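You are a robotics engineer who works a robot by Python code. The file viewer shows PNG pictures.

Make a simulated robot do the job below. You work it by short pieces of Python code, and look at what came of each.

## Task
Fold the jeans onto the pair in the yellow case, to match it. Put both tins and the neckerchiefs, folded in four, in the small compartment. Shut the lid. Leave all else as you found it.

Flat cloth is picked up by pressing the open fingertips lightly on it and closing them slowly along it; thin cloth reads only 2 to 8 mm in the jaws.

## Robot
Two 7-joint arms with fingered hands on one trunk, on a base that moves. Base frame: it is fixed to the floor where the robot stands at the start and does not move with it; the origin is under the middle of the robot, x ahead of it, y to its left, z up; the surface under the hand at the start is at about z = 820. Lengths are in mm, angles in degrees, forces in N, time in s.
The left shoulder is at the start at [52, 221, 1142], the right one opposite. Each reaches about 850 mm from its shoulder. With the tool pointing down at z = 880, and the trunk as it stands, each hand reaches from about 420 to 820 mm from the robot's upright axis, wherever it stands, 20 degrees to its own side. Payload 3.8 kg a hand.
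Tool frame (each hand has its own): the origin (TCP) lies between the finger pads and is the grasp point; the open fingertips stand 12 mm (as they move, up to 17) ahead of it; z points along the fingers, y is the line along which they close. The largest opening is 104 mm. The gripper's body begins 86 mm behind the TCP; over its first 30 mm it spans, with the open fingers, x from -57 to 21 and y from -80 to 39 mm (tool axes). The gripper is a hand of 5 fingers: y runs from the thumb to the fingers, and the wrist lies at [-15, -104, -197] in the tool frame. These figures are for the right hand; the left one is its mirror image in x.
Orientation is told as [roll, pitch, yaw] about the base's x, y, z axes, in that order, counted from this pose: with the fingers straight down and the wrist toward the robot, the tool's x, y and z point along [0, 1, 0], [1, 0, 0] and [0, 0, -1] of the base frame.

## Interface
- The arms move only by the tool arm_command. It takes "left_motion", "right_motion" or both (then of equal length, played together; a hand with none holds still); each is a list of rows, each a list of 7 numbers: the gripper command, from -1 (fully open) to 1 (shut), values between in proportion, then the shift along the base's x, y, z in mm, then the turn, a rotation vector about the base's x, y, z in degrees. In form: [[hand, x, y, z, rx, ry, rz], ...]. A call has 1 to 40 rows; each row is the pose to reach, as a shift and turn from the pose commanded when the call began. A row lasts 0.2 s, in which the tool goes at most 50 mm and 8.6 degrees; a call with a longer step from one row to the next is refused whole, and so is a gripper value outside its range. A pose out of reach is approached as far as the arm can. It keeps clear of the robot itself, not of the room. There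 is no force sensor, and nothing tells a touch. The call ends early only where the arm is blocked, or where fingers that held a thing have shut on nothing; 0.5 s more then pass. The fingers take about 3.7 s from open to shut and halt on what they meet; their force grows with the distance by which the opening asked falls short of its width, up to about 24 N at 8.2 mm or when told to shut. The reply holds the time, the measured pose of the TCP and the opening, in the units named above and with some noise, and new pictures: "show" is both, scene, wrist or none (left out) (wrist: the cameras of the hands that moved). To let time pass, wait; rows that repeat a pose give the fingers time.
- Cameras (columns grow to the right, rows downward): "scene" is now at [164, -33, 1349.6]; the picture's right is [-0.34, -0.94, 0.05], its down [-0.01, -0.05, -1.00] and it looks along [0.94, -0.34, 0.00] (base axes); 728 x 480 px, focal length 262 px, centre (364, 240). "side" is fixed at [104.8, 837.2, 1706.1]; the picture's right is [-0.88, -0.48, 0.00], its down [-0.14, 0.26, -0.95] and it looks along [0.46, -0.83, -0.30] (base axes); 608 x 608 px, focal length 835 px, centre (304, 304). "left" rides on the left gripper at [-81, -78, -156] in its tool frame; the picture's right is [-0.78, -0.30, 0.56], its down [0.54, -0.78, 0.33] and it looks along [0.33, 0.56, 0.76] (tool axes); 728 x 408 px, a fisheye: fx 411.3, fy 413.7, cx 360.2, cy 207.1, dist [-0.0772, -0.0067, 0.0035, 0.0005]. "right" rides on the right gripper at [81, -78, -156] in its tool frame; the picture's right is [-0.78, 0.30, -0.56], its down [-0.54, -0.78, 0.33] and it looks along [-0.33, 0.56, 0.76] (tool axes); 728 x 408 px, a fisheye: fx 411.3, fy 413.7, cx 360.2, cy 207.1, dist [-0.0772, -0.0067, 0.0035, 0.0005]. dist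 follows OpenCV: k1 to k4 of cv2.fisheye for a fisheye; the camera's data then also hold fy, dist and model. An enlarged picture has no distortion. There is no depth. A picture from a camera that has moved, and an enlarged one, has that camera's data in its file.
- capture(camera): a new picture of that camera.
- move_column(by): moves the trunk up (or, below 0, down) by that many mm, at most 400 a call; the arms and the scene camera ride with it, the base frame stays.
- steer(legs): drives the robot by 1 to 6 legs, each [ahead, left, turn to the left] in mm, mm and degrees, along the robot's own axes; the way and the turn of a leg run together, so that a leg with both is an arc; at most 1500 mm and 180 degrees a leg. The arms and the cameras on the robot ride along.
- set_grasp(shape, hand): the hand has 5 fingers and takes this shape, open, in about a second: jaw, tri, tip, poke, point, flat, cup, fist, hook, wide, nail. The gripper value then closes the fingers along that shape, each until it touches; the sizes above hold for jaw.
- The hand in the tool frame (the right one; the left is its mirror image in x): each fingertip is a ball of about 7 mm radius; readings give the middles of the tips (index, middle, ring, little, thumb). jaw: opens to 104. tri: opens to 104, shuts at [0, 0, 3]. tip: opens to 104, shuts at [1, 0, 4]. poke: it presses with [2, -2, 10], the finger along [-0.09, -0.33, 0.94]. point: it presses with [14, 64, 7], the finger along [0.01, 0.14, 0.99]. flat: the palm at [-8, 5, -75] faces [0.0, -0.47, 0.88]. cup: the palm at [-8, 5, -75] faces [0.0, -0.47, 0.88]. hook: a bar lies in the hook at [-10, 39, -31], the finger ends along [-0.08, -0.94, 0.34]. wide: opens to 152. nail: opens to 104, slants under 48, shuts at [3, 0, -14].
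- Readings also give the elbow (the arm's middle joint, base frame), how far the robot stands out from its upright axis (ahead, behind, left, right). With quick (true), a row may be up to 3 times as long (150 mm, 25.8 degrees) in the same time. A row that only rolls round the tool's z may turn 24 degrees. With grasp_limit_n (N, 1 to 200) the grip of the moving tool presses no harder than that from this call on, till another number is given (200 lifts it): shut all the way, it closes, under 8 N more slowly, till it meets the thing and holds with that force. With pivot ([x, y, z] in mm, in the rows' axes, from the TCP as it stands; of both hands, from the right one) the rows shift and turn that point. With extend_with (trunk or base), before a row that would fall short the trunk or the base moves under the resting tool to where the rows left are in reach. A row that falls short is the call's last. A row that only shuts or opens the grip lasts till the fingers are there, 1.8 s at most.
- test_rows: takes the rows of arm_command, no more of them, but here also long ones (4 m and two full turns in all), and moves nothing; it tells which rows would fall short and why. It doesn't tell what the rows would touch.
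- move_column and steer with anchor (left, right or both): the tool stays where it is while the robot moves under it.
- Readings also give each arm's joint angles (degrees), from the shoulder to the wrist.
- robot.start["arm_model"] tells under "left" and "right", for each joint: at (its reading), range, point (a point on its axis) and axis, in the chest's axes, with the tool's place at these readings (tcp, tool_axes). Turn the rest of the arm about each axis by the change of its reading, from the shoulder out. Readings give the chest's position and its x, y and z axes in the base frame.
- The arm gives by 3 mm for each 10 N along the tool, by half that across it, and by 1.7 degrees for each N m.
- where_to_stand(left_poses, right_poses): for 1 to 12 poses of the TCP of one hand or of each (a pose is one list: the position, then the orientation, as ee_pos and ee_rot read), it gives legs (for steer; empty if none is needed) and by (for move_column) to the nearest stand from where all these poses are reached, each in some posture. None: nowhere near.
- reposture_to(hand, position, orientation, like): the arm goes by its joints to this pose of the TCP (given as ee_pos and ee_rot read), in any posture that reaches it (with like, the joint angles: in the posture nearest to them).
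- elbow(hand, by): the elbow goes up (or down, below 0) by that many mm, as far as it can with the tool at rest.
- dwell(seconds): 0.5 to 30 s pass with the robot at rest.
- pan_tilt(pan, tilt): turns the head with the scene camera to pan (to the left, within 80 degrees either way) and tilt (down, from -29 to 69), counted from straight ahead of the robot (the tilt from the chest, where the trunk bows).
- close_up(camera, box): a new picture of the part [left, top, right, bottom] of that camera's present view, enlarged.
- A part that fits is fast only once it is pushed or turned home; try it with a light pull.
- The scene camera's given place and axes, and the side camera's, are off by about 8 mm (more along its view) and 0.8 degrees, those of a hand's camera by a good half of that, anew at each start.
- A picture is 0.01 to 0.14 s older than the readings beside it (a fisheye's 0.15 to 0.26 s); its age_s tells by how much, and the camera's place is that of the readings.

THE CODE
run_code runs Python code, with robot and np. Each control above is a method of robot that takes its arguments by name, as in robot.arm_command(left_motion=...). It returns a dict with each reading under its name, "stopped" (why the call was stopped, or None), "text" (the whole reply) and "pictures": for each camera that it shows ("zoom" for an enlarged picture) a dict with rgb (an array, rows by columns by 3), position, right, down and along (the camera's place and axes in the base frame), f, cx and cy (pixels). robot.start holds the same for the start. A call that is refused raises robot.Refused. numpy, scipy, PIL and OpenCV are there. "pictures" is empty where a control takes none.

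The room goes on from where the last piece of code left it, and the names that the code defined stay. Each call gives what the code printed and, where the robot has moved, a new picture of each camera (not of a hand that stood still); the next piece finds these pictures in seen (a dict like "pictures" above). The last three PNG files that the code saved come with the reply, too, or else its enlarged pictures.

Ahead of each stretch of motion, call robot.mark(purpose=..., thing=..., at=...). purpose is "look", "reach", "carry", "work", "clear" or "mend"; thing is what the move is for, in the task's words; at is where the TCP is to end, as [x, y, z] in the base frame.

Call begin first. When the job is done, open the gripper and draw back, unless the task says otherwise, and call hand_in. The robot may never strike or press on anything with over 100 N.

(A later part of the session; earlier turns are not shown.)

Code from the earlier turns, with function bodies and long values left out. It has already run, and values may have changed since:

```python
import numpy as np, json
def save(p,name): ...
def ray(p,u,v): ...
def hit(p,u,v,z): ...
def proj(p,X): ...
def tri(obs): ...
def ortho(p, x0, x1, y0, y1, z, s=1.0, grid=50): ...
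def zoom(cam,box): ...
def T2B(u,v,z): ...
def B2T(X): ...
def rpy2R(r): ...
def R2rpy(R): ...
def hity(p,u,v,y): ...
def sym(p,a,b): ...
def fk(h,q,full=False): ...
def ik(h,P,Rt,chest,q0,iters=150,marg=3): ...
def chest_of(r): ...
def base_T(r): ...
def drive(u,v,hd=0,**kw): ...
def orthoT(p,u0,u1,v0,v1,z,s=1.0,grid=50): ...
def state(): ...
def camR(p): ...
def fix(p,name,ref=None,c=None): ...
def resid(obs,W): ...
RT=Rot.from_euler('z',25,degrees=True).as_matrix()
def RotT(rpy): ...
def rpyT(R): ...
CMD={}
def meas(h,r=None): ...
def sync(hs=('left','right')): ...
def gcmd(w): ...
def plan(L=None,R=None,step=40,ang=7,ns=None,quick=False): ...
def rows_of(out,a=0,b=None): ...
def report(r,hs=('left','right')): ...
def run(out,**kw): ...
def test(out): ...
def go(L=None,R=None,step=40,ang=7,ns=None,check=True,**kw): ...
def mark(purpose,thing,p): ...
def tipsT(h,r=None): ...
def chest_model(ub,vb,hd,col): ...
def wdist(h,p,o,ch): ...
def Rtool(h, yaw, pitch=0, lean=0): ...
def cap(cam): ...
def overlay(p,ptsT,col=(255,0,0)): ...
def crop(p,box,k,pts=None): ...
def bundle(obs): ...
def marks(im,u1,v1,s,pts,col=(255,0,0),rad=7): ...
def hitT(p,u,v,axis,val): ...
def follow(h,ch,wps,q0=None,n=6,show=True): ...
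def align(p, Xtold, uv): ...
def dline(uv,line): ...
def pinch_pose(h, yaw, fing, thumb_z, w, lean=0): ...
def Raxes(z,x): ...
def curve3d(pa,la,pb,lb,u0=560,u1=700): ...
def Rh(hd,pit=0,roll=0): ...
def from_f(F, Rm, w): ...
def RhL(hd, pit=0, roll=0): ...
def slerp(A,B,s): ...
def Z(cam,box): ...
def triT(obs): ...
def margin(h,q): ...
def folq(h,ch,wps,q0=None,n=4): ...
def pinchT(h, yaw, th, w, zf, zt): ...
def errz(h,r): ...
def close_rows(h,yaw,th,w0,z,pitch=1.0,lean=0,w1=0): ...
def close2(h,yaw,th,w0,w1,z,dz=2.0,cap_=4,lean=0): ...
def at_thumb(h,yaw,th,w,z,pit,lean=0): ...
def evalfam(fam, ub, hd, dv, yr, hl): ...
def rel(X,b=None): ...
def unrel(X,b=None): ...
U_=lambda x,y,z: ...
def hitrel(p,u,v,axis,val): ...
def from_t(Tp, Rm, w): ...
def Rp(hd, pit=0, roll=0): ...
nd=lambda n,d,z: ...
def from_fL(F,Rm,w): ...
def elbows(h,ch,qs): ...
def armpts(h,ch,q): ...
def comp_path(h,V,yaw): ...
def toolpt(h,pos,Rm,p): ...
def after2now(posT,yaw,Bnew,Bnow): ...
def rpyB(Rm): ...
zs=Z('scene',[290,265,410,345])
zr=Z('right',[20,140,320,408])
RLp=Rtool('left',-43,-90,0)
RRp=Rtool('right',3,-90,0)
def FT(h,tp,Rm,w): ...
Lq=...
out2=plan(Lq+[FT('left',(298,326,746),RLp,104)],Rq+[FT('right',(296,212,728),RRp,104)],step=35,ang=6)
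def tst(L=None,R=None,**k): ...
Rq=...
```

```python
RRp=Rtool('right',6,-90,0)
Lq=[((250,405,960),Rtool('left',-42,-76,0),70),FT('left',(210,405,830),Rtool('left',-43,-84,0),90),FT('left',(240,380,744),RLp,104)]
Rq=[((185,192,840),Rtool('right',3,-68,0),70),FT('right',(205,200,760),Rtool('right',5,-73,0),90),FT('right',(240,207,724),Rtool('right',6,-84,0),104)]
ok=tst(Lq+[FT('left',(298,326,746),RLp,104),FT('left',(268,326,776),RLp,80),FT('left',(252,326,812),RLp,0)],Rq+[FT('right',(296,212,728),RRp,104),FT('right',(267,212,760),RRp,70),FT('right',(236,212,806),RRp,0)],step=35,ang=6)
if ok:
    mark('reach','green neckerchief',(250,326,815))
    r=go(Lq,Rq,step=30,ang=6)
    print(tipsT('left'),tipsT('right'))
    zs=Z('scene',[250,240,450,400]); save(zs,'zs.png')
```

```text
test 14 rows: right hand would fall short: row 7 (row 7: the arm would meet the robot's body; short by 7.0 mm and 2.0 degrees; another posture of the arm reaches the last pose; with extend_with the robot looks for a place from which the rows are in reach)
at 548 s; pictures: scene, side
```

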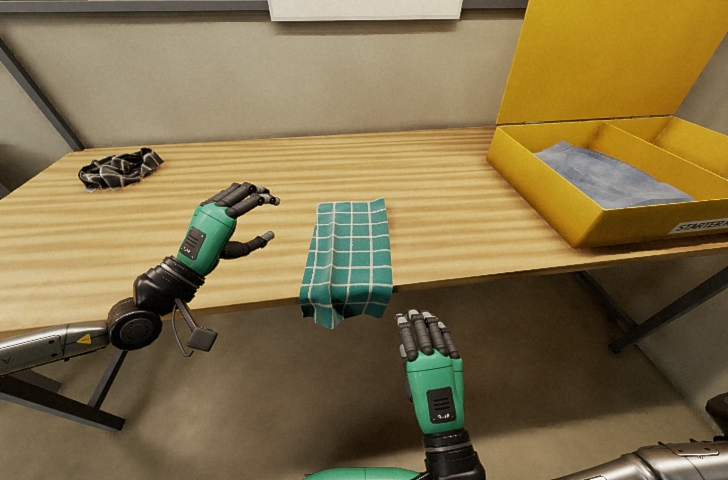

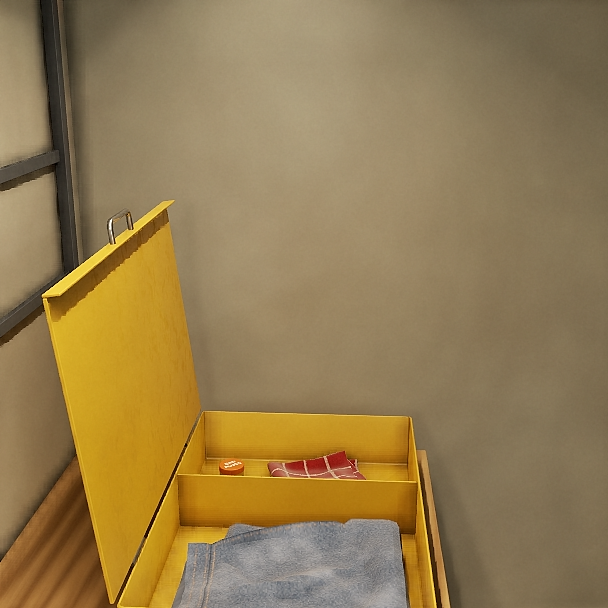

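```python
RRp=Rtool('right',6,-88,0)
Rq=[((185,192,840),Rtool('right',3,-66,0),70),FT('right',(208,200,760),Rtool('right',5,-70,0),90),FT('right',(250,208,724),Rtool('right',6,-79,0),104)]
ok=tst(Lq+[FT('left',(298,326,746),RLp,104),FT('left',(268,326,776),RLp,80),FT('left',(252,326,812),RLp,0)],Rq+[FT('right',(296,212,728),RRp,104),FT('right',(267,212,760),RRp,70),FT('right',(236,212,806),RRp,0)],step=35,ang=6)
if ok:
    mark('reach','green neckerchief',(250,326,815))
    r=go(Lq,Rq,step=30,ang=6)
    print(tipsT('left'),tipsT('right'))
    zs=Z('scene',[250,240,450,400]); save(zs,'zs.png')
```

```text
test 14 rows: every row is in reach
test 9 rows: every row is in reach
t 551.1 rows 9
left T [237.5 381.6 803.9] rpy [  3.  -89.8 -46.2] err [-0.4 -0.3  0.2] w 98.0 elbow [ 46.3 700.1 974.9] q [  47   51 -109   88 -114  -94  160]
right T [258.9 207.8 782.7] rpy [  0.3 -78.9   5.7] err [ 0.3 -1.1 -0.4] w 102.3 elbow [-11.4 -74.  930. ] q [  48   30 -110   90  -85  -93  129]
[[236.  373.4 858.6]
 [248.3 386.3 862.9]
 [257.4 400.9 864.2]
 [253.6 425.9 858.7]
 [238.6 380.4 745.3]] [[272.2 216.5 839. ]
 [274.9 198.9 839.7]
 [274.3 180.3 841.4]
 [255.3 164.4 842.2]
 [249.5 206.9 724.1]]
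at 552 s; pictures: scene, right, left, side, zs.png
```

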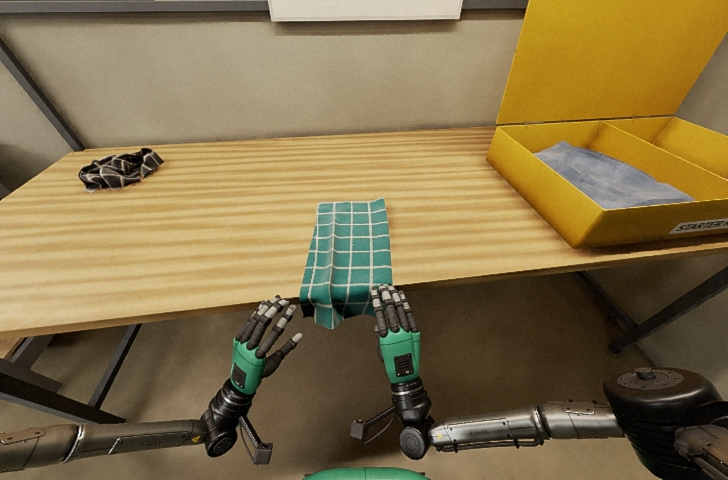

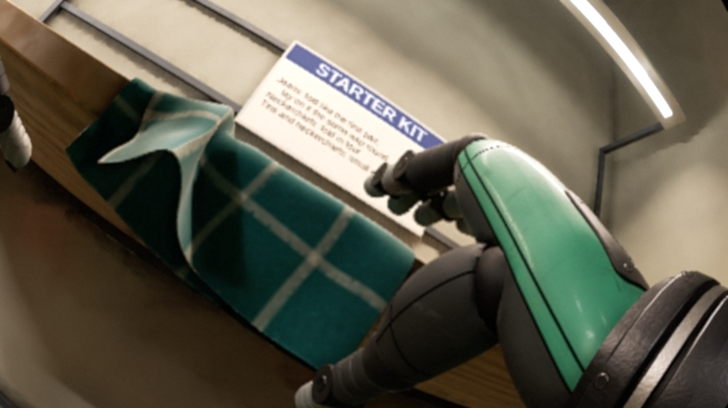

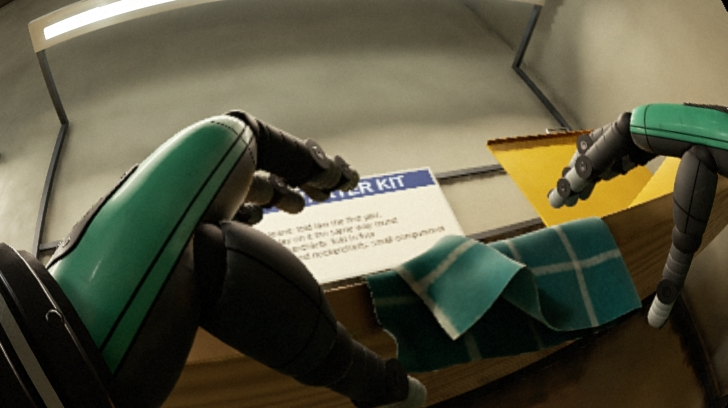

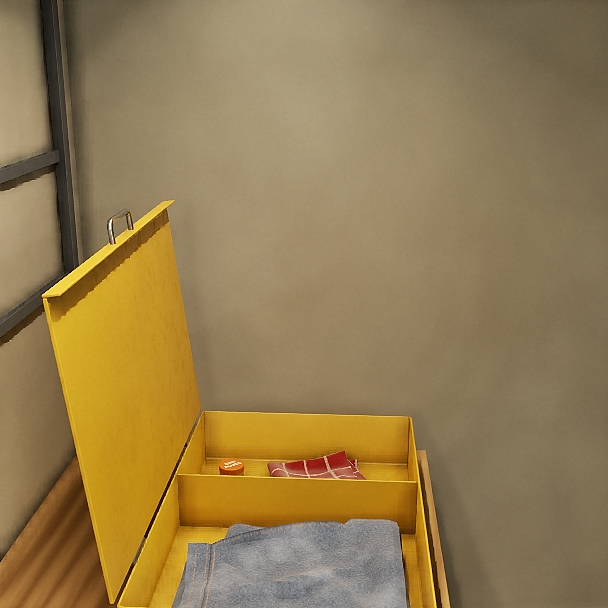

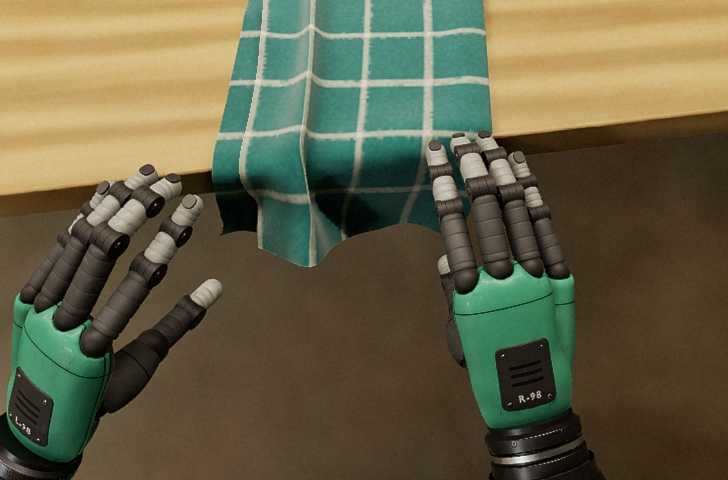

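```python
pl=cap('left'); pr=cap('right')
pos,Rm=CMD['left']
for n,a,b in [('tip',(414,397),(212,288)),('j1',(388,386),(192,309)),('j2',(345,360),(157,342)),('bulge',(275,295),(125,378))]:
    X,e=triT([(pl,*a),(zs,*b)]); print(n,X,e,Rm.T@(T2B(*X)-pos))
pos,Rm=CMD['right']
for n,a,b in [('tip',(306,396),(656,320)),('j1',(325,386),(667,293)),('j2',(372,366),(682,255)),('bulge',(440,305),(695,190))]:
    X,e=triT([(pr,*a),(pl,*b)]); print(n,X,e,Rm.T@(T2B(*X)-pos))
for n,a,b in [('lowcorner',(396,372),(66,150)),('topcorner',(455,339),(97,162)),('crease',(643,305),(322,372)),('l1end',(592,324),(258,325)),('low l3 end',(472,355),(108,205))]:
    print(n,triT([(pl,*a),(pr,*b)]))
```

```text
tip [240.9 378.4 743.4] [0.1 0.1] [ -0.6 -60.3   4.5]
j1 [224.8 390.9 748.6] [0.2 0.2] [ -2.4 -55.1 -15.8]
j2 [200.8 408.9 757. ] [1.6 1.6] [ -5.6 -46.7 -45.6]
bulge [174.7 424.7 771.2] [0. 0.] [-11.8 -32.5 -75.4]
tip [246.6 211.7 724.7] [2.6 2.6] [  4.  -59.6  -0.3]
j1 [226.5 214.  733.8] [1.5 1.5] [  8.4 -54.4 -21.4]
j2 [204.1 211.1 746.4] [1.8 1.8] [  7.9 -46.4 -46. ]
bulge [168.3 218.2 765.6] [0.7 0.7] [ 18.7 -34.2 -83.9]
lowcorner (array([280.4, 371.2, 765.3]), array([1.2, 1.2]))
topcorner (array([260.8, 342.3, 767.9]), array([0.4, 0.4]))
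crease (array([255.3, 206.8, 738.4]), array([1.5, 1.5]))
l1end (array([278.5, 237.6, 746.6]), array([0.2, 0.2]))
low l3 end (array([274.8, 330.1, 757.8]), array([1.1, 1.1]))
at 554 s; pictures: none, as the robot has not moved
```

```python
RLq=Rtool('left',-43,-94,0); RRq=Rtool('right',6,-93,0)
Lq=[FT('left',(268,364,737),RLq,104),FT('left',(298,337,738),RLq,104),FT('left',(296,332,748),RLq,93),FT('left',(263,326,767),RLp,70),FT('left',(249,325,794),RLp,47),FT('left',(248,325,808),RLp,28)]
Rq=[FT('right',(272,213,719),Rtool('right',6,-86,0),104),FT('right',(294,216,719),RRq,104),FT('right',(292,216,728),RRq,93),FT('right',(265,215,749),RRp,70),FT('right',(246,213,775),RRp,47),FT('right',(238,212,801),Rtool('right',6,-86,0),28)]
o=plan(Lq,Rq,ns=[2,2,2,4,4,4]); print({k:len(v) for k,v in o.items()} if isinstance(o,dict) else type(o))
if test(o):
    mark('reach','green neckerchief',Lq[-1][0])
    r=run(o); print(tipsT('left'),tipsT('right'))
    zs=Z('scene',[270,250,430,380]); save(zs,'zs.png')
```

```text
{'left': 3, 'right': 3}
test 18 rows: every row is in reach
t 560.1 rows 18
left T [245.9 326.7 829.5] rpy [ 35.  -89.9 -78. ] err [-0.1 -0.2 -0.2] w 28.8 elbow [ 61.2 684.4 972. ] q [  50   48 -108   94 -111  -88  154]
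right T [237.  211.6 821.6] rpy [ -3.9 -86.2  10. ] err [ 0.3 -0.3 -1.2] w 46.5 elbow [-12.1 -80.3 934. ] q [  48   32 -111   94  -92  -98  125]
[[244.  319.2 848.6]
 [256.2 331.7 847.9]
 [265.4 346.1 846.9]
 [267.  366.1 848.8]
 [246.8 325.9 808.6]] [[243.3 218.5 878.1]
 [243.5 201.5 842.6]
 [242.3 185.4 843.4]
 [231.  169.  847.3]
 [237.8 211.  797.7]]
at 561 s; pictures: scene, right, left, side, zs.png
```

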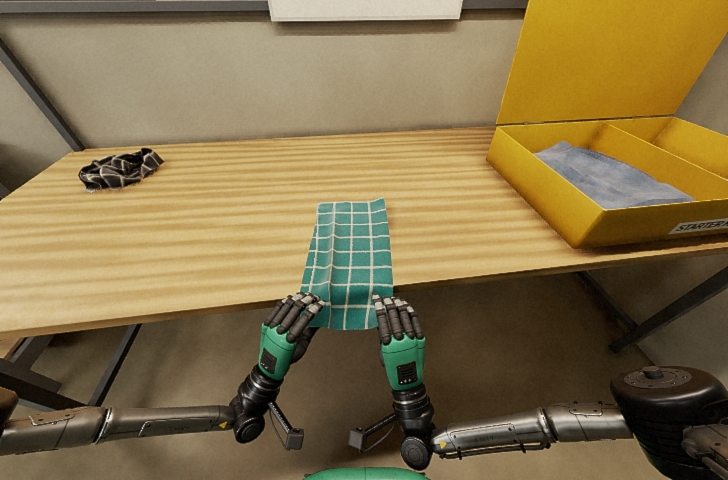

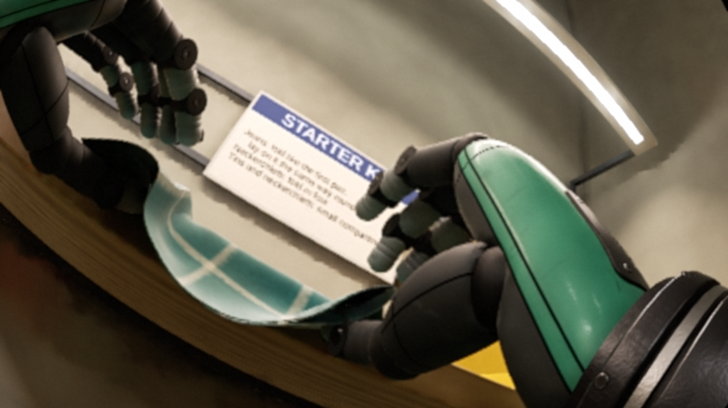

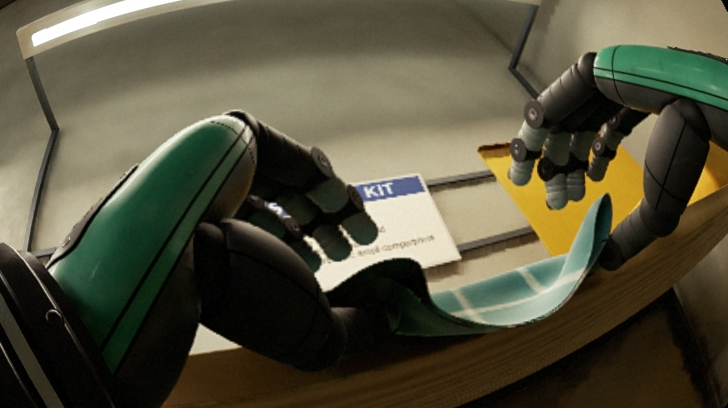

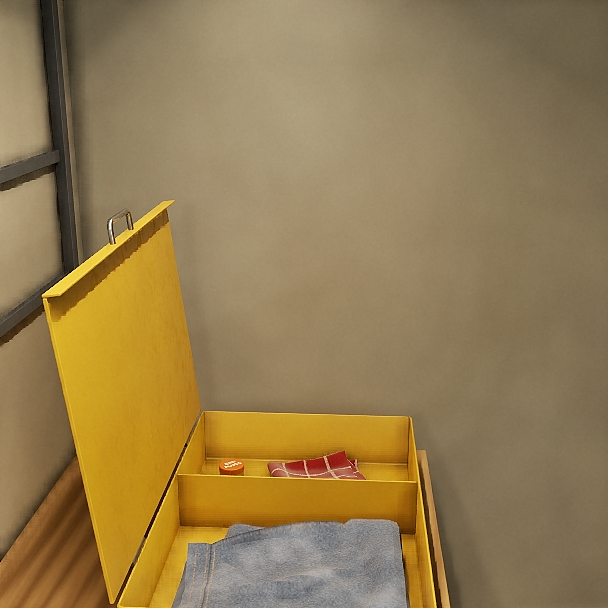

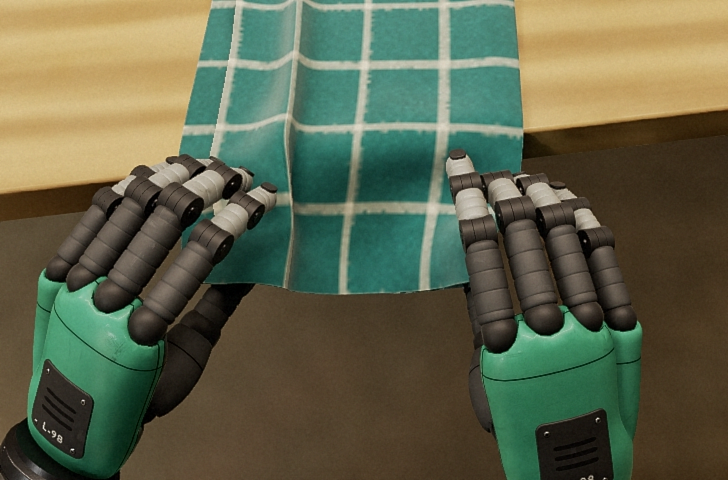

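```python
r=state(); print(r['right_fingertips'],r['right_width']); print(tipsT('right'))
a=Z('left',[440,100,700,360]); save(a,'a.png')
b=Z('right',[30,60,270,300]); save(b,'b.png')
c=Z('right',[230,150,480,400]); save(c,'c.png')
```

```text
[[6.0, 56.9, 3.2], [-10.8, 21.3, 4.0], [-26.7, 21.8, 1.0], [-41.8, 24.8, -12.2], [-0.5, -23.8, 2.3]] 46.5
[[243.3 218.5 878.1]
 [243.5 201.5 842.6]
 [242.3 185.4 843.4]
 [231.  169.  847.3]
 [237.8 211.  797.7]]
at 561 s; pictures: a.png, b.png, c.png
```

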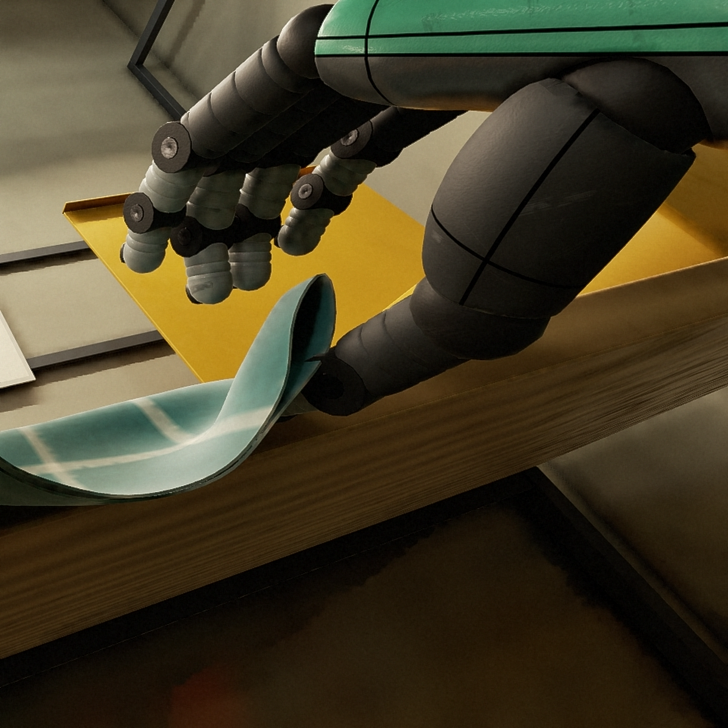

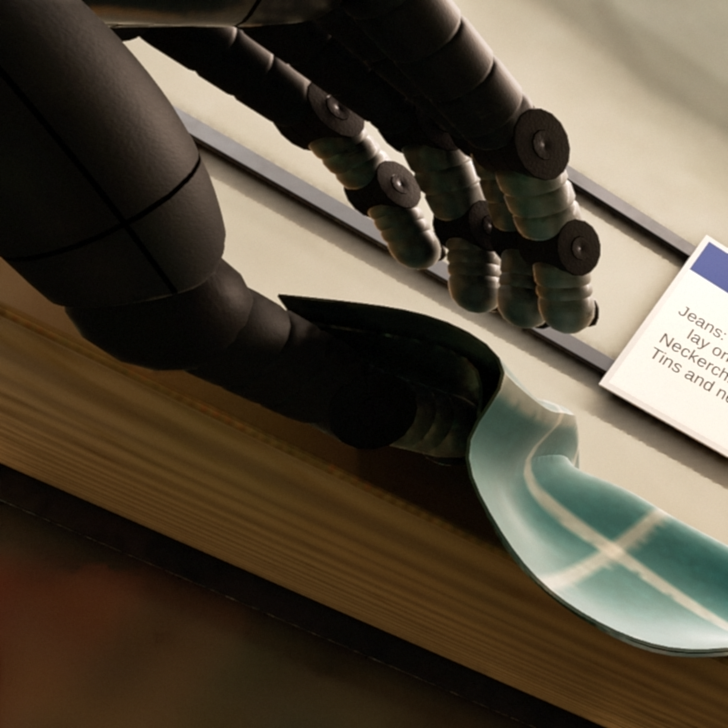

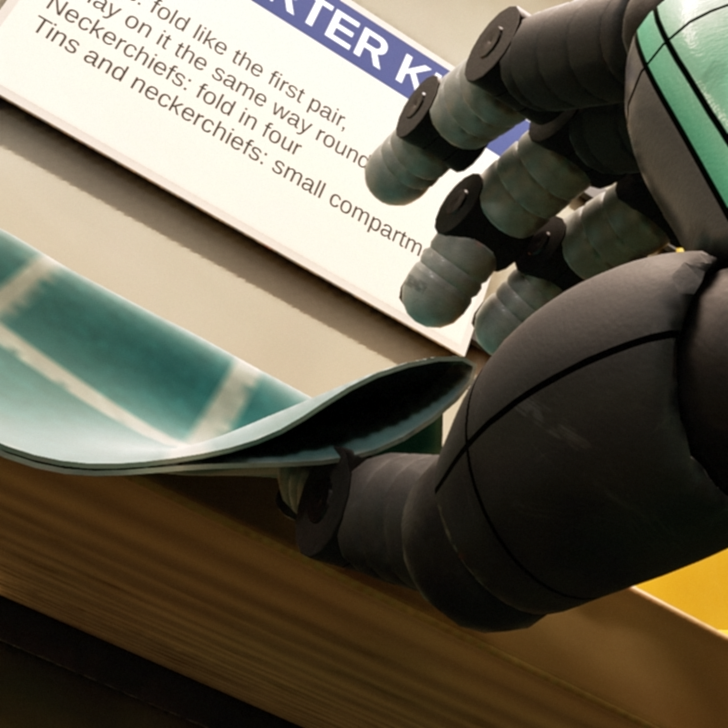

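```python
for n,(u,v) in dict(hemL=(215,283),hemM=(345,292),hemR=(465,283),L1L=(290,200),L1R=(435,208),topedge=(222,165),lowedge=(185,235),crease=(522,160)).items():
    print(n,hitT(zs,u,v,2,815),hitT(zs,u,v,2,830))
r=go(R=[FT('right',(239,211,801),Rtool('right',6,-86,0),36)],ns=[2])
print(r['right_fingertips'])
```

```text
hemL [220.6 346.  815. ] [212.5 343.7 830. ]
hemM [206.5 279.8 815. ] [198.8 279.6 830. ]
hemR [203.  217.9 815. ] [195.4 219.7 830. ]
L1L [264.6 305.4 815. ] [255.1 304.5 830. ]
L1R [248.7 226.7 815. ] [239.7 228.2 830. ]
topedge [292.9 342.9 815. ] [282.4 340.7 830. ]
lowedge [250.7 362.3 815. ] [241.6 359.5 830. ]
crease [272.8 172.7 815. ] [263.  175.9 830. ]
test 2 rows: every row is in reach
t 561.6 rows 2
right T [238.7 210.1 826.2] rpy [ -3.3 -86.3   9.3] err [ 0.7 -0.8 -0.6] w 33.8 elbow [-12.1 -82.7 935.9] q [  49   32 -111   95  -91  -98  125]
[[6.2, 24.3, 4.1], [-11.0, 24.4, 4.1], [-26.3, 24.4, -0.7], [-42.9, 27.7, -11.4], [0.2, -24.7, 3.6]]
at 562 s; pictures: scene, right, side
```

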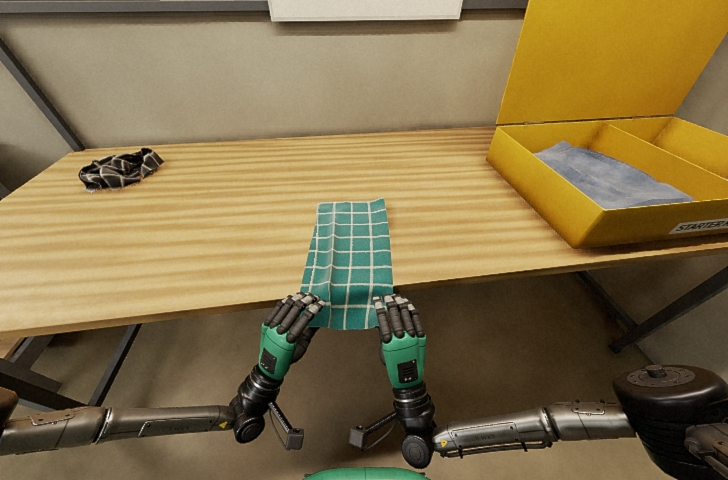

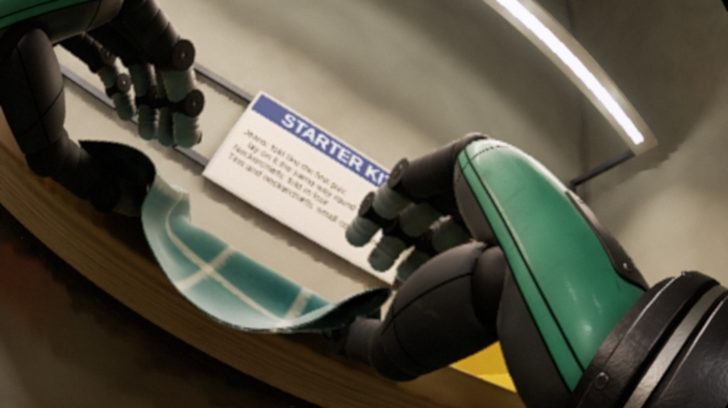

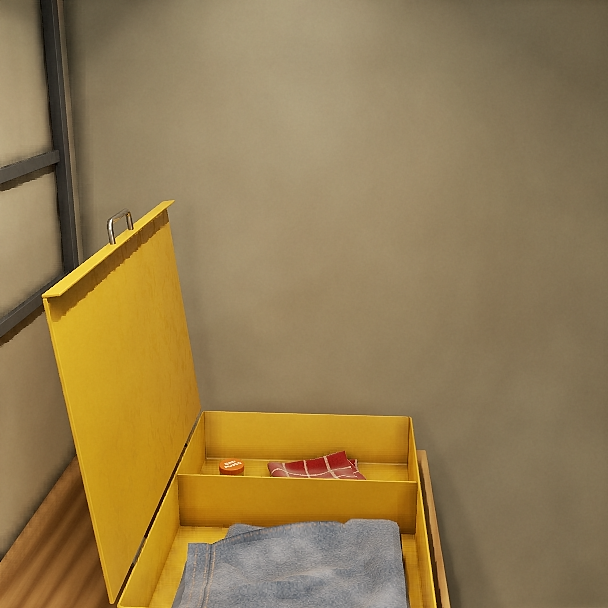

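```python
mark('reach','green neckerchief',(245,326,823))
RR_=Rtool('right',6,-86,0)
r=go(L=[FT('left',(248,325,815),RLp,0)]*2,R=[FT('right',(237,208,813),RR_,0)]*2,ns=[6,2],grasp_limit_n=15)
print(r['left_fingertips'],r['right_fingertips'])
zs=Z('scene',[270,250,430,380]); save(zs,'zs.png')
```

```text
test 8 rows: every row is in reach
t 564.8 rows 8
left T [246.3 326.9 823.1] rpy [ 32.4 -89.9 -75.4] err [0.4 0.  0.4] w 4.3 elbow [ 60.5 681.1 969.1] q [  49   47 -108   92 -111  -89  154]
right T [235.3 207.1 820.5] rpy [ -3.6 -86.3   9.6] err [ 0.5 -0.7 -0.4] w 0.0 elbow [-14.4 -82.7 933.8] q [  48   32 -111   94  -92  -98  125]
[[-5.1, 8.6, 4.0], [9.1, 8.5, 3.0], [28.7, 4.2, 0.8], [42.0, 5.3, -12.2], [0.4, -3.4, 0.4]] [[9.4, 3.0, 3.6], [-12.5, 4.4, 6.4], [-28.2, 0.1, 0.9], [-43.3, 2.1, -11.8], [-1.4, -5.3, 3.7]]
at 565 s; pictures: scene, right, left, side, zs.png
```

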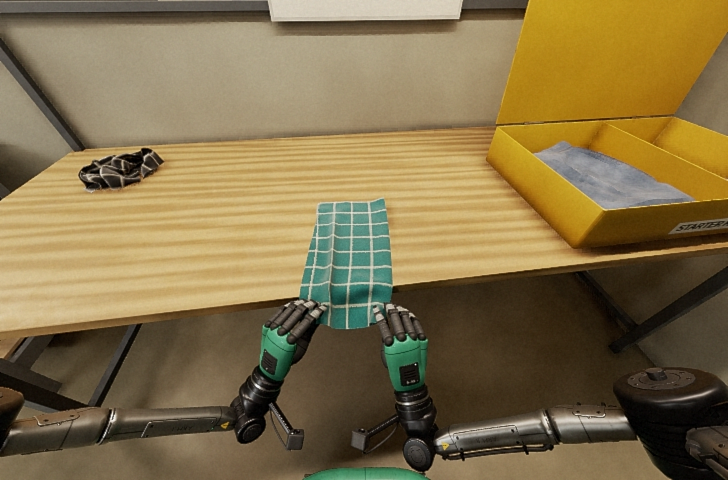

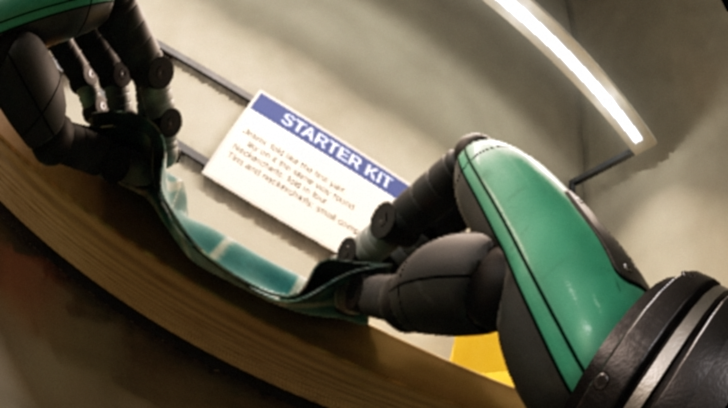

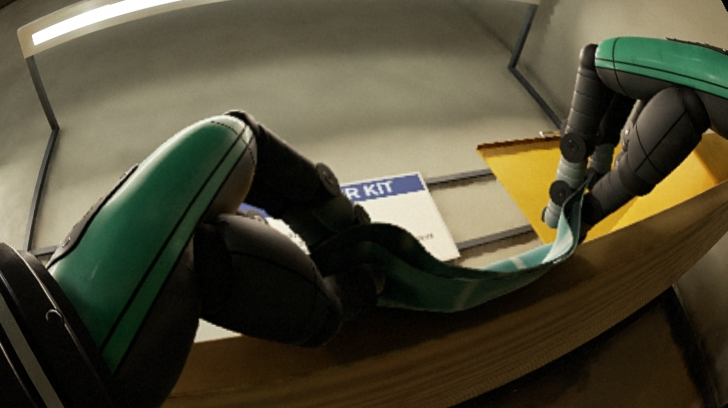

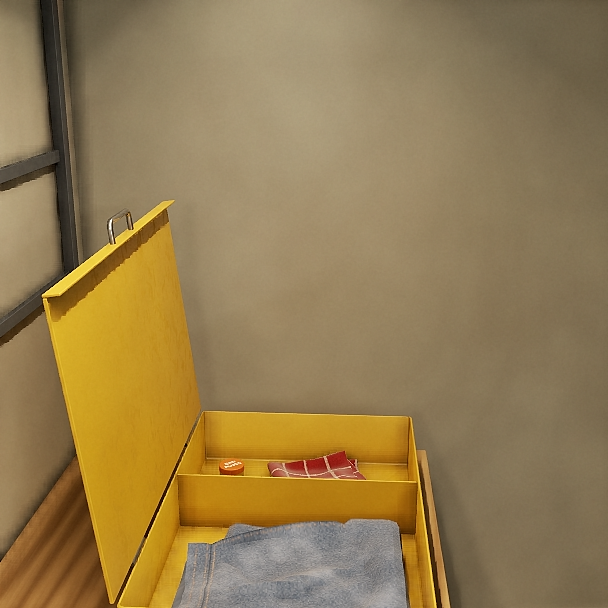

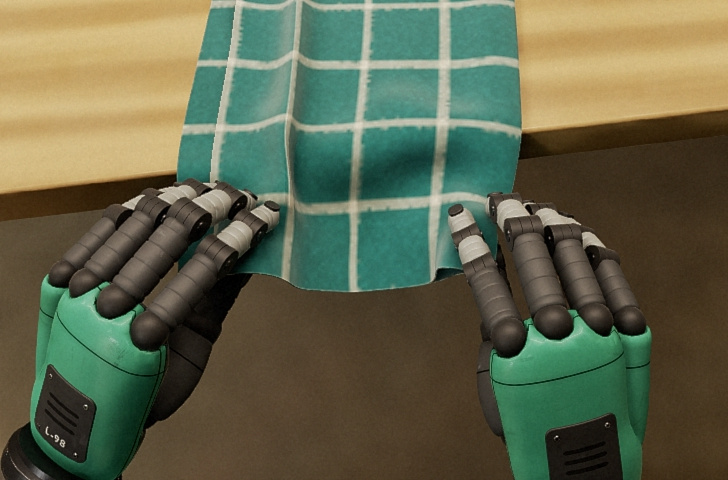

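```python
def two(U,V,z,hd,pit,sep=126,yl=-34,yr=10,dz=0,w=0,pl=None,ll=0,lr=0):
    a=np.radians(hd); n=np.array([-np.sin(a),np.cos(a),0]); c=np.array([U,V,z],float)
    return (tuple(c+n*sep/2+[0,0,dz/2]),Rtool('left',hd+yl,pit if pl is None else pl,ll),w),(tuple(c-n*sep/2-[0,0,dz/2]),Rtool('right',hd+yr,pit,lr),w)
W=[two(290,262,890,-6,-83,123,-36,12,2),two(375,246,1010,-5,-75,125,-35,11,2),two(420,225,1170,0,-68,126,dz=2),two(351,153,1340,18,-62,126,dz=2)]
o=plan([w[0] for w in W],[w[1] for w in W],step=35,ang=6)
if test(o):
    mark('carry','green neckerchief',(351,153,1340))
    r=run(o)
    r=robot.pan_tilt(pan=-10,tilt=24)
    zs=Z('scene',[260,80,480,380]); save(zs,'zs.png')
```

```text
test 19 rows: every row is in reach
t 569.7 rows 19
left T [ 331.   212.5 1341. ] rpy [  0.3 -62.1 -16.4] err [-0.5 -0.4  0. ] w 4.3 elbow [ 138.5  612.  1277.9] q [129  33 -82 119  27 -80  83]
right T [ 369.7   92.1 1338.9] rpy [  0.2 -62.2  27.8] err [-0.7 -1.  -0.1] w 0.0 elbow [ -76.8 -200.3 1229. ] q [ 140   67 -103  111   60  -14   52]
at 572 s; pictures: scene, right, left, side, zs.png
```

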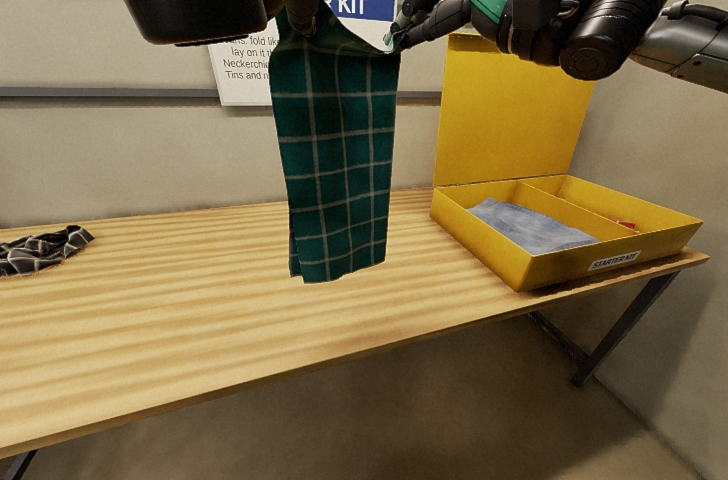

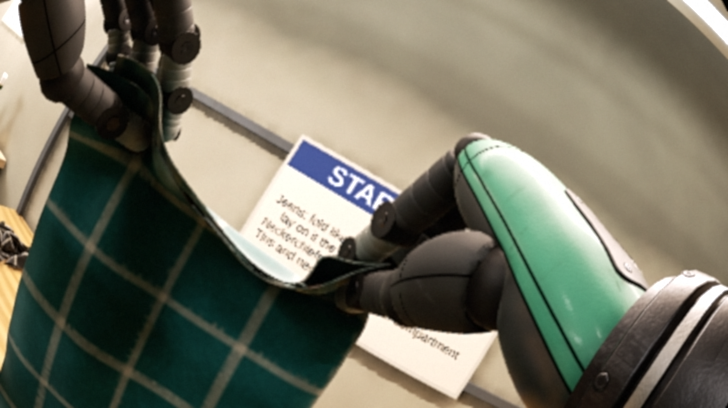

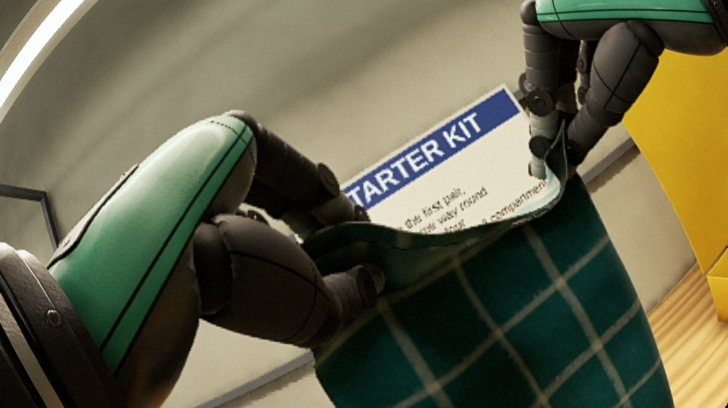

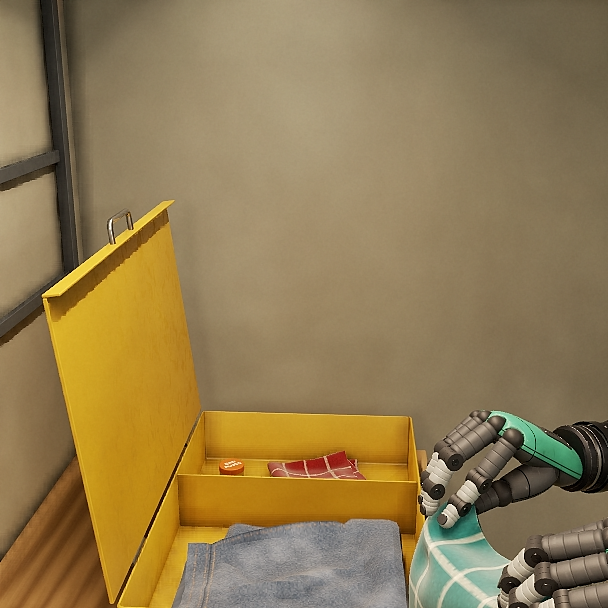

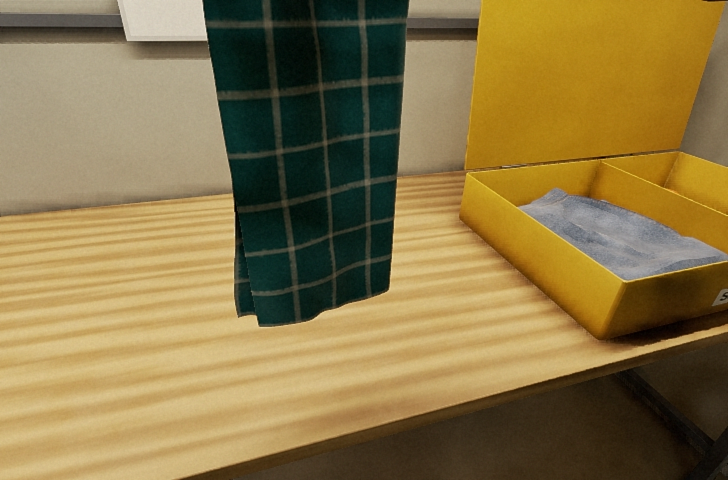

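```python
mark('carry','green neckerchief',(430,-820,1340))
r=drive(-30,-520,-25); sync(); report(r); BS=base_T(r)
zs=Z('scene',[300,130,560,400]); save(zs,'zs.png')
zd=Z('side',[170,250,470,550]); save(zd,'zd.png')
```

```text
base T [ -40.5 -544.4  -24.4] stopped None
left T [ 422.2 -774.6 1340.6] rpy [  0.4 -62.1 -33.7] err [0. 0. 0.] w 4.3 elbow [ 355.9 -335.  1278. ] q [129  33 -82 119  27 -80  83]
right T [ 422.7 -901.3 1338.9] rpy [  0.3 -62.2  10.4] err [0. 0. 0.] w 0.0 elbow [  -90.9 -1046.4  1229.1] q [ 140   67 -103  111   60  -14   52]
at 578 s; pictures: scene, right, left, side, zs.png, zd.png
```

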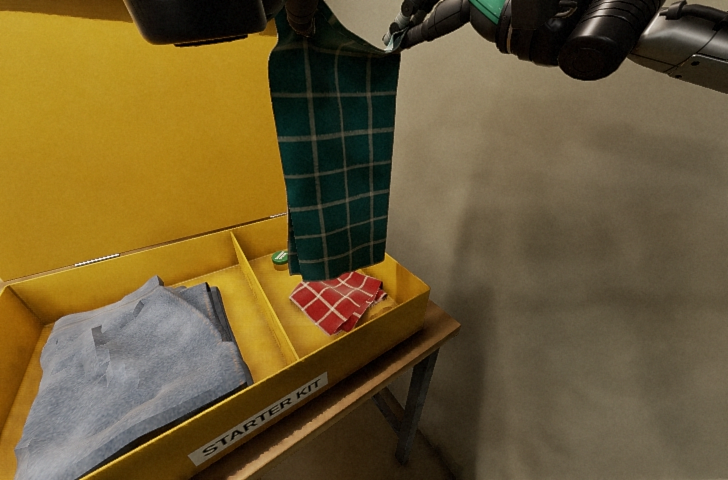

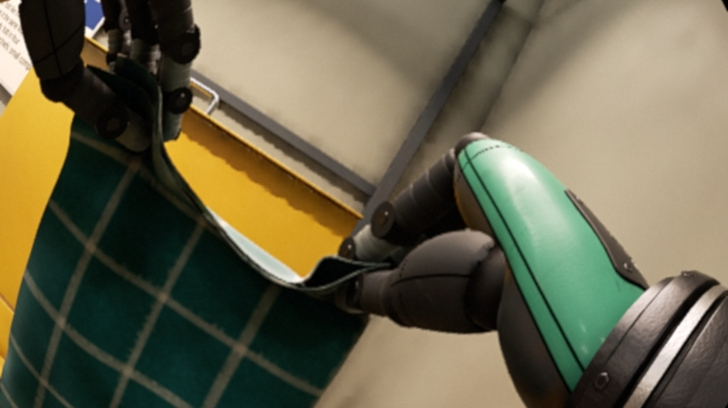

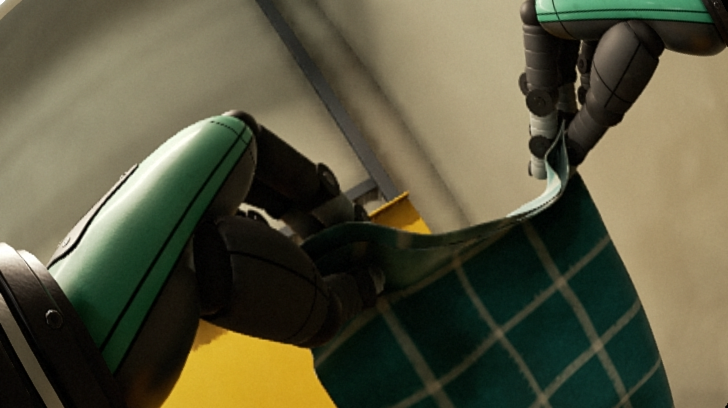

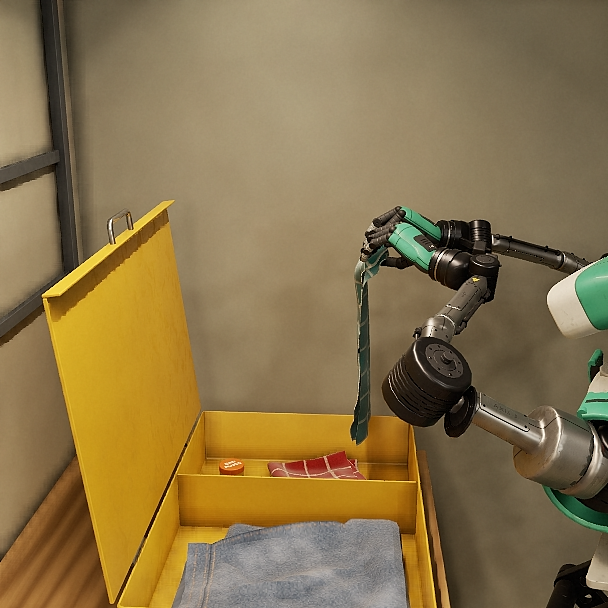

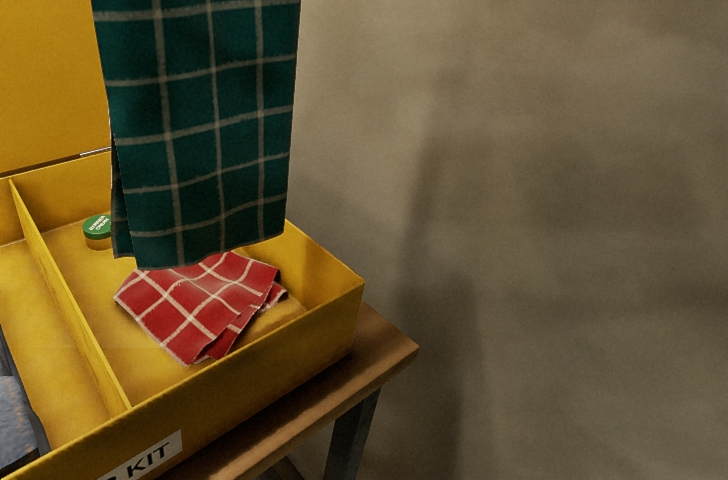

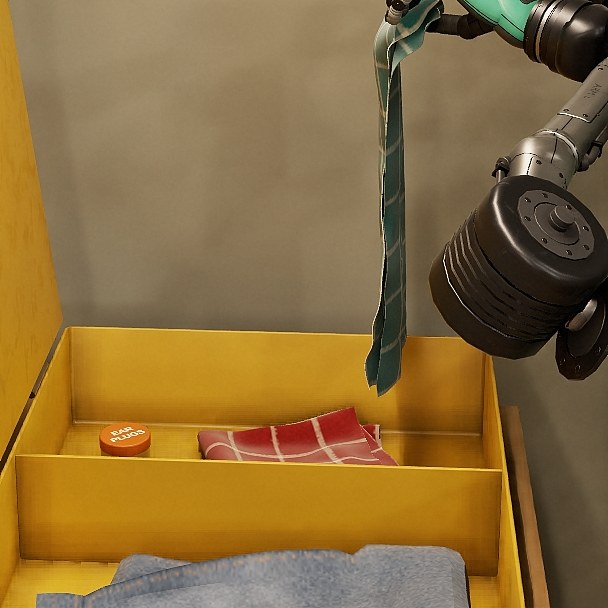

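```python
zs=Z('scene',[260,220,440,370]); save(zs,'zs.png')
zd=Z('side',[250,380,430,520]); save(zd,'zd.png')
for h,V,y in (('left',-757,-34),('right',-883,10)):
    r=state(); ch=chest_of(r)
    a=folq(h,ch,comp_path(h,V,y),r[h+'_joint angles'])
    print(h,a[:2]); 
    for q in a[2]: print(q,armpts(h,ch,q)[3])
```

```text
left (np.float64(0.10678387011054194), 13.059790837167753)
[128  37 -82 122  27 -78  83] [ 358.3 -316.7 1268.3]
[120  39 -89 129  20 -81  90] [ 372.7 -314.  1231.6]
[ 103   40 -101   96   10  -45   91] [ 387.2 -315.5 1154.6]
[ 102   42 -102  110   11  -57   93] [ 385.5 -305.4 1149.5]
[  91   37 -108  118   -3  -72  102] [ 386.5 -328.5 1099.5]
[  99   37 -101  131    5  -84   97] [ 389.8 -330.8 1137.7]
right (np.float64(0.2782788997246252), 21.50867104245384)
[135  65 -98 113  50 -17  61] [  -78.8 -1048.1  1226.4]
[122  69 -97 120  36 -18  68] [  -83.3 -1056.8  1189.9]
[ 104   28 -105   67   27   -4   73] [ 114.1 -981.8 1159. ]
[ 103   43 -104   90   24  -12   72] [   52.1 -1026.4  1151.8]
[ 79  57 -91 107   3 -17  76] [  -23.3 -1047.5  1078.7]
[ 92  70 -93 122  14 -19  72] [  -80.4 -1060.5  1124.5]
at 578 s; pictures: zs.png, zd.png
```

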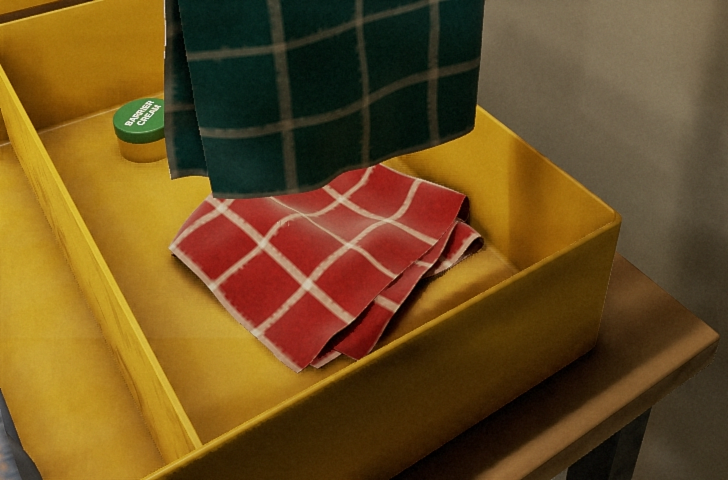

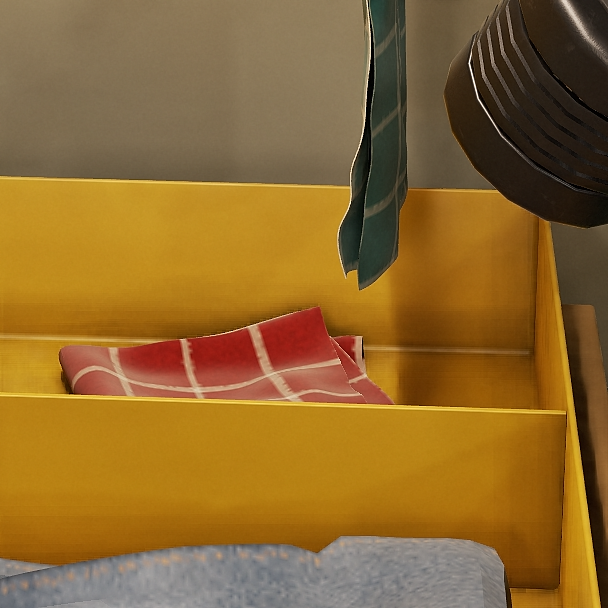

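```python
for n,a,b in [('near layer L',(212,197),(360,290)),('far layer L',(171,179),(346,277)),('front-right rim',(620,217),(548,219)),('div front',(203,447),(566,412)),('red right top',(467,195),(320,307)),('red right low',(483,243),(363,337)),('red far right',(380,164),(62,347))]:
    print(n,triT([(zs,*a),(zd,*b)]))
print('crease bottom',hitT(zs,474,130,0,440),hitT(zs,474,130,2,985))
for u,v in ((620,217),(203,447),(478,105),(0,68)): print(hitT(zs,u,v,2,943))
for u,v in ((170,249),(300,372),(358,359),(483,243),(467,195),(380,164),(210,197)): print(hitT(zs,u,v,2,835),hitT(zs,u,v,2,860))
```

```text
near layer L (array([ 448.1, -742. ,  977.3]), array([1.2, 1.2]))
far layer L (array([ 455.9, -723.1,  994.2]), array([0.9, 0.9]))
front-right rim (array([ 332.4, -962.2,  928.5]), array([9.3, 9.3]))
div front (array([ 334.2, -683.4,  936. ]), array([1.1, 1.1]))
red right top (array([ 473.9, -955.2,  857.4]), array([1.5, 1.5]))
red right low (array([ 443.9, -948.9,  837.3]), array([1.4, 1.4]))
red far right (array([ 637.3, -980.2,  791.2]), array([17.6, 17.6]))
crease bottom [ 440.  -927.3  955.7] [ 410.2 -901.3  985. ]
[ 332.4 -958.6  943. ]
[ 330.7 -682.7  943. ]
[ 475.6 -960.5  943. ]
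[ 716.7 -680.2  943. ]
[ 571.  -745.8  835. ] [ 545.1 -739.1  860. ]
[ 418.2 -774.7  835. ] [ 400.5 -766.4  860. ]
[ 405.8 -811.5  835. ] [ 388.9 -801.3  860. ]
[ 444.1 -949.3  835. ] [ 425.1 -931.7  860. ]
[ 495.2 -973.6  835. ] [ 473.4 -954.6  860. ]
[ 568.9 -935.2  835. ] [ 543.2 -918.3  860. ]
[ 609.6 -795.   835. ] [ 581.6 -785.7  860. ]
at 578 s; pictures: none, as the robot has not moved
```

```python
print(triT([(zs,474,130),(zd,397,259)]))
Vc=-825
W=[two(425,Vc,1270,0,-58,126,dz=2),two(428,Vc,1210,0,-55,126,dz=2),two(470,Vc,1182,0,-53,126,dz=2),two(550,Vc,1105,0,-47,126,dz=2),two(634,Vc,1020,0,-42,126,dz=2),two(650,Vc,996,0,-40,126,dz=2)]
W2=[two(604,Vc,974,0,-38),two(551,Vc,941,0,-35),two(506,Vc,908,0,-33),two(486,Vc,894,0,-32)]
ok=tst([w[0] for w in W+W2],[w[1] for w in W+W2],step=30,ang=6)
if ok:
    mark('carry','green neckerchief',(650,Vc,996))
    r=go([w[0] for w in W],[w[1] for w in W],step=22,ang=6)
    zs=Z('scene',[260,200,440,370]); save(zs,'zs.png')
    zd=Z('side',[220,350,430,520]); save(zd,'zd.png')
```

```text
(array([ 434.7, -922.4,  931.6]), array([23.7, 23.7]))
test 25 rows: every row is in reach
test 24 rows: every row is in reach
t 583.9 rows 24
left T [ 649.8 -760.8  996.8] rpy [ -0.2 -40.  -34. ] err [-0.2  1.2 -0.2] w 4.3 elbow [ 389.5 -324.  1143.9] q [ 101   38 -102   92    9  -42   92]
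right T [ 651.7 -886.7  994.6] rpy [ -0.2 -39.9  10.1] err [ 1.7  1.3 -0.4] w 0.0 elbow [ 129.7 -966.4 1147. ] q [ 102   24 -108   61   29   -1   72]
at 584 s; pictures: scene, right, left, side, zs.png, zd.png
```

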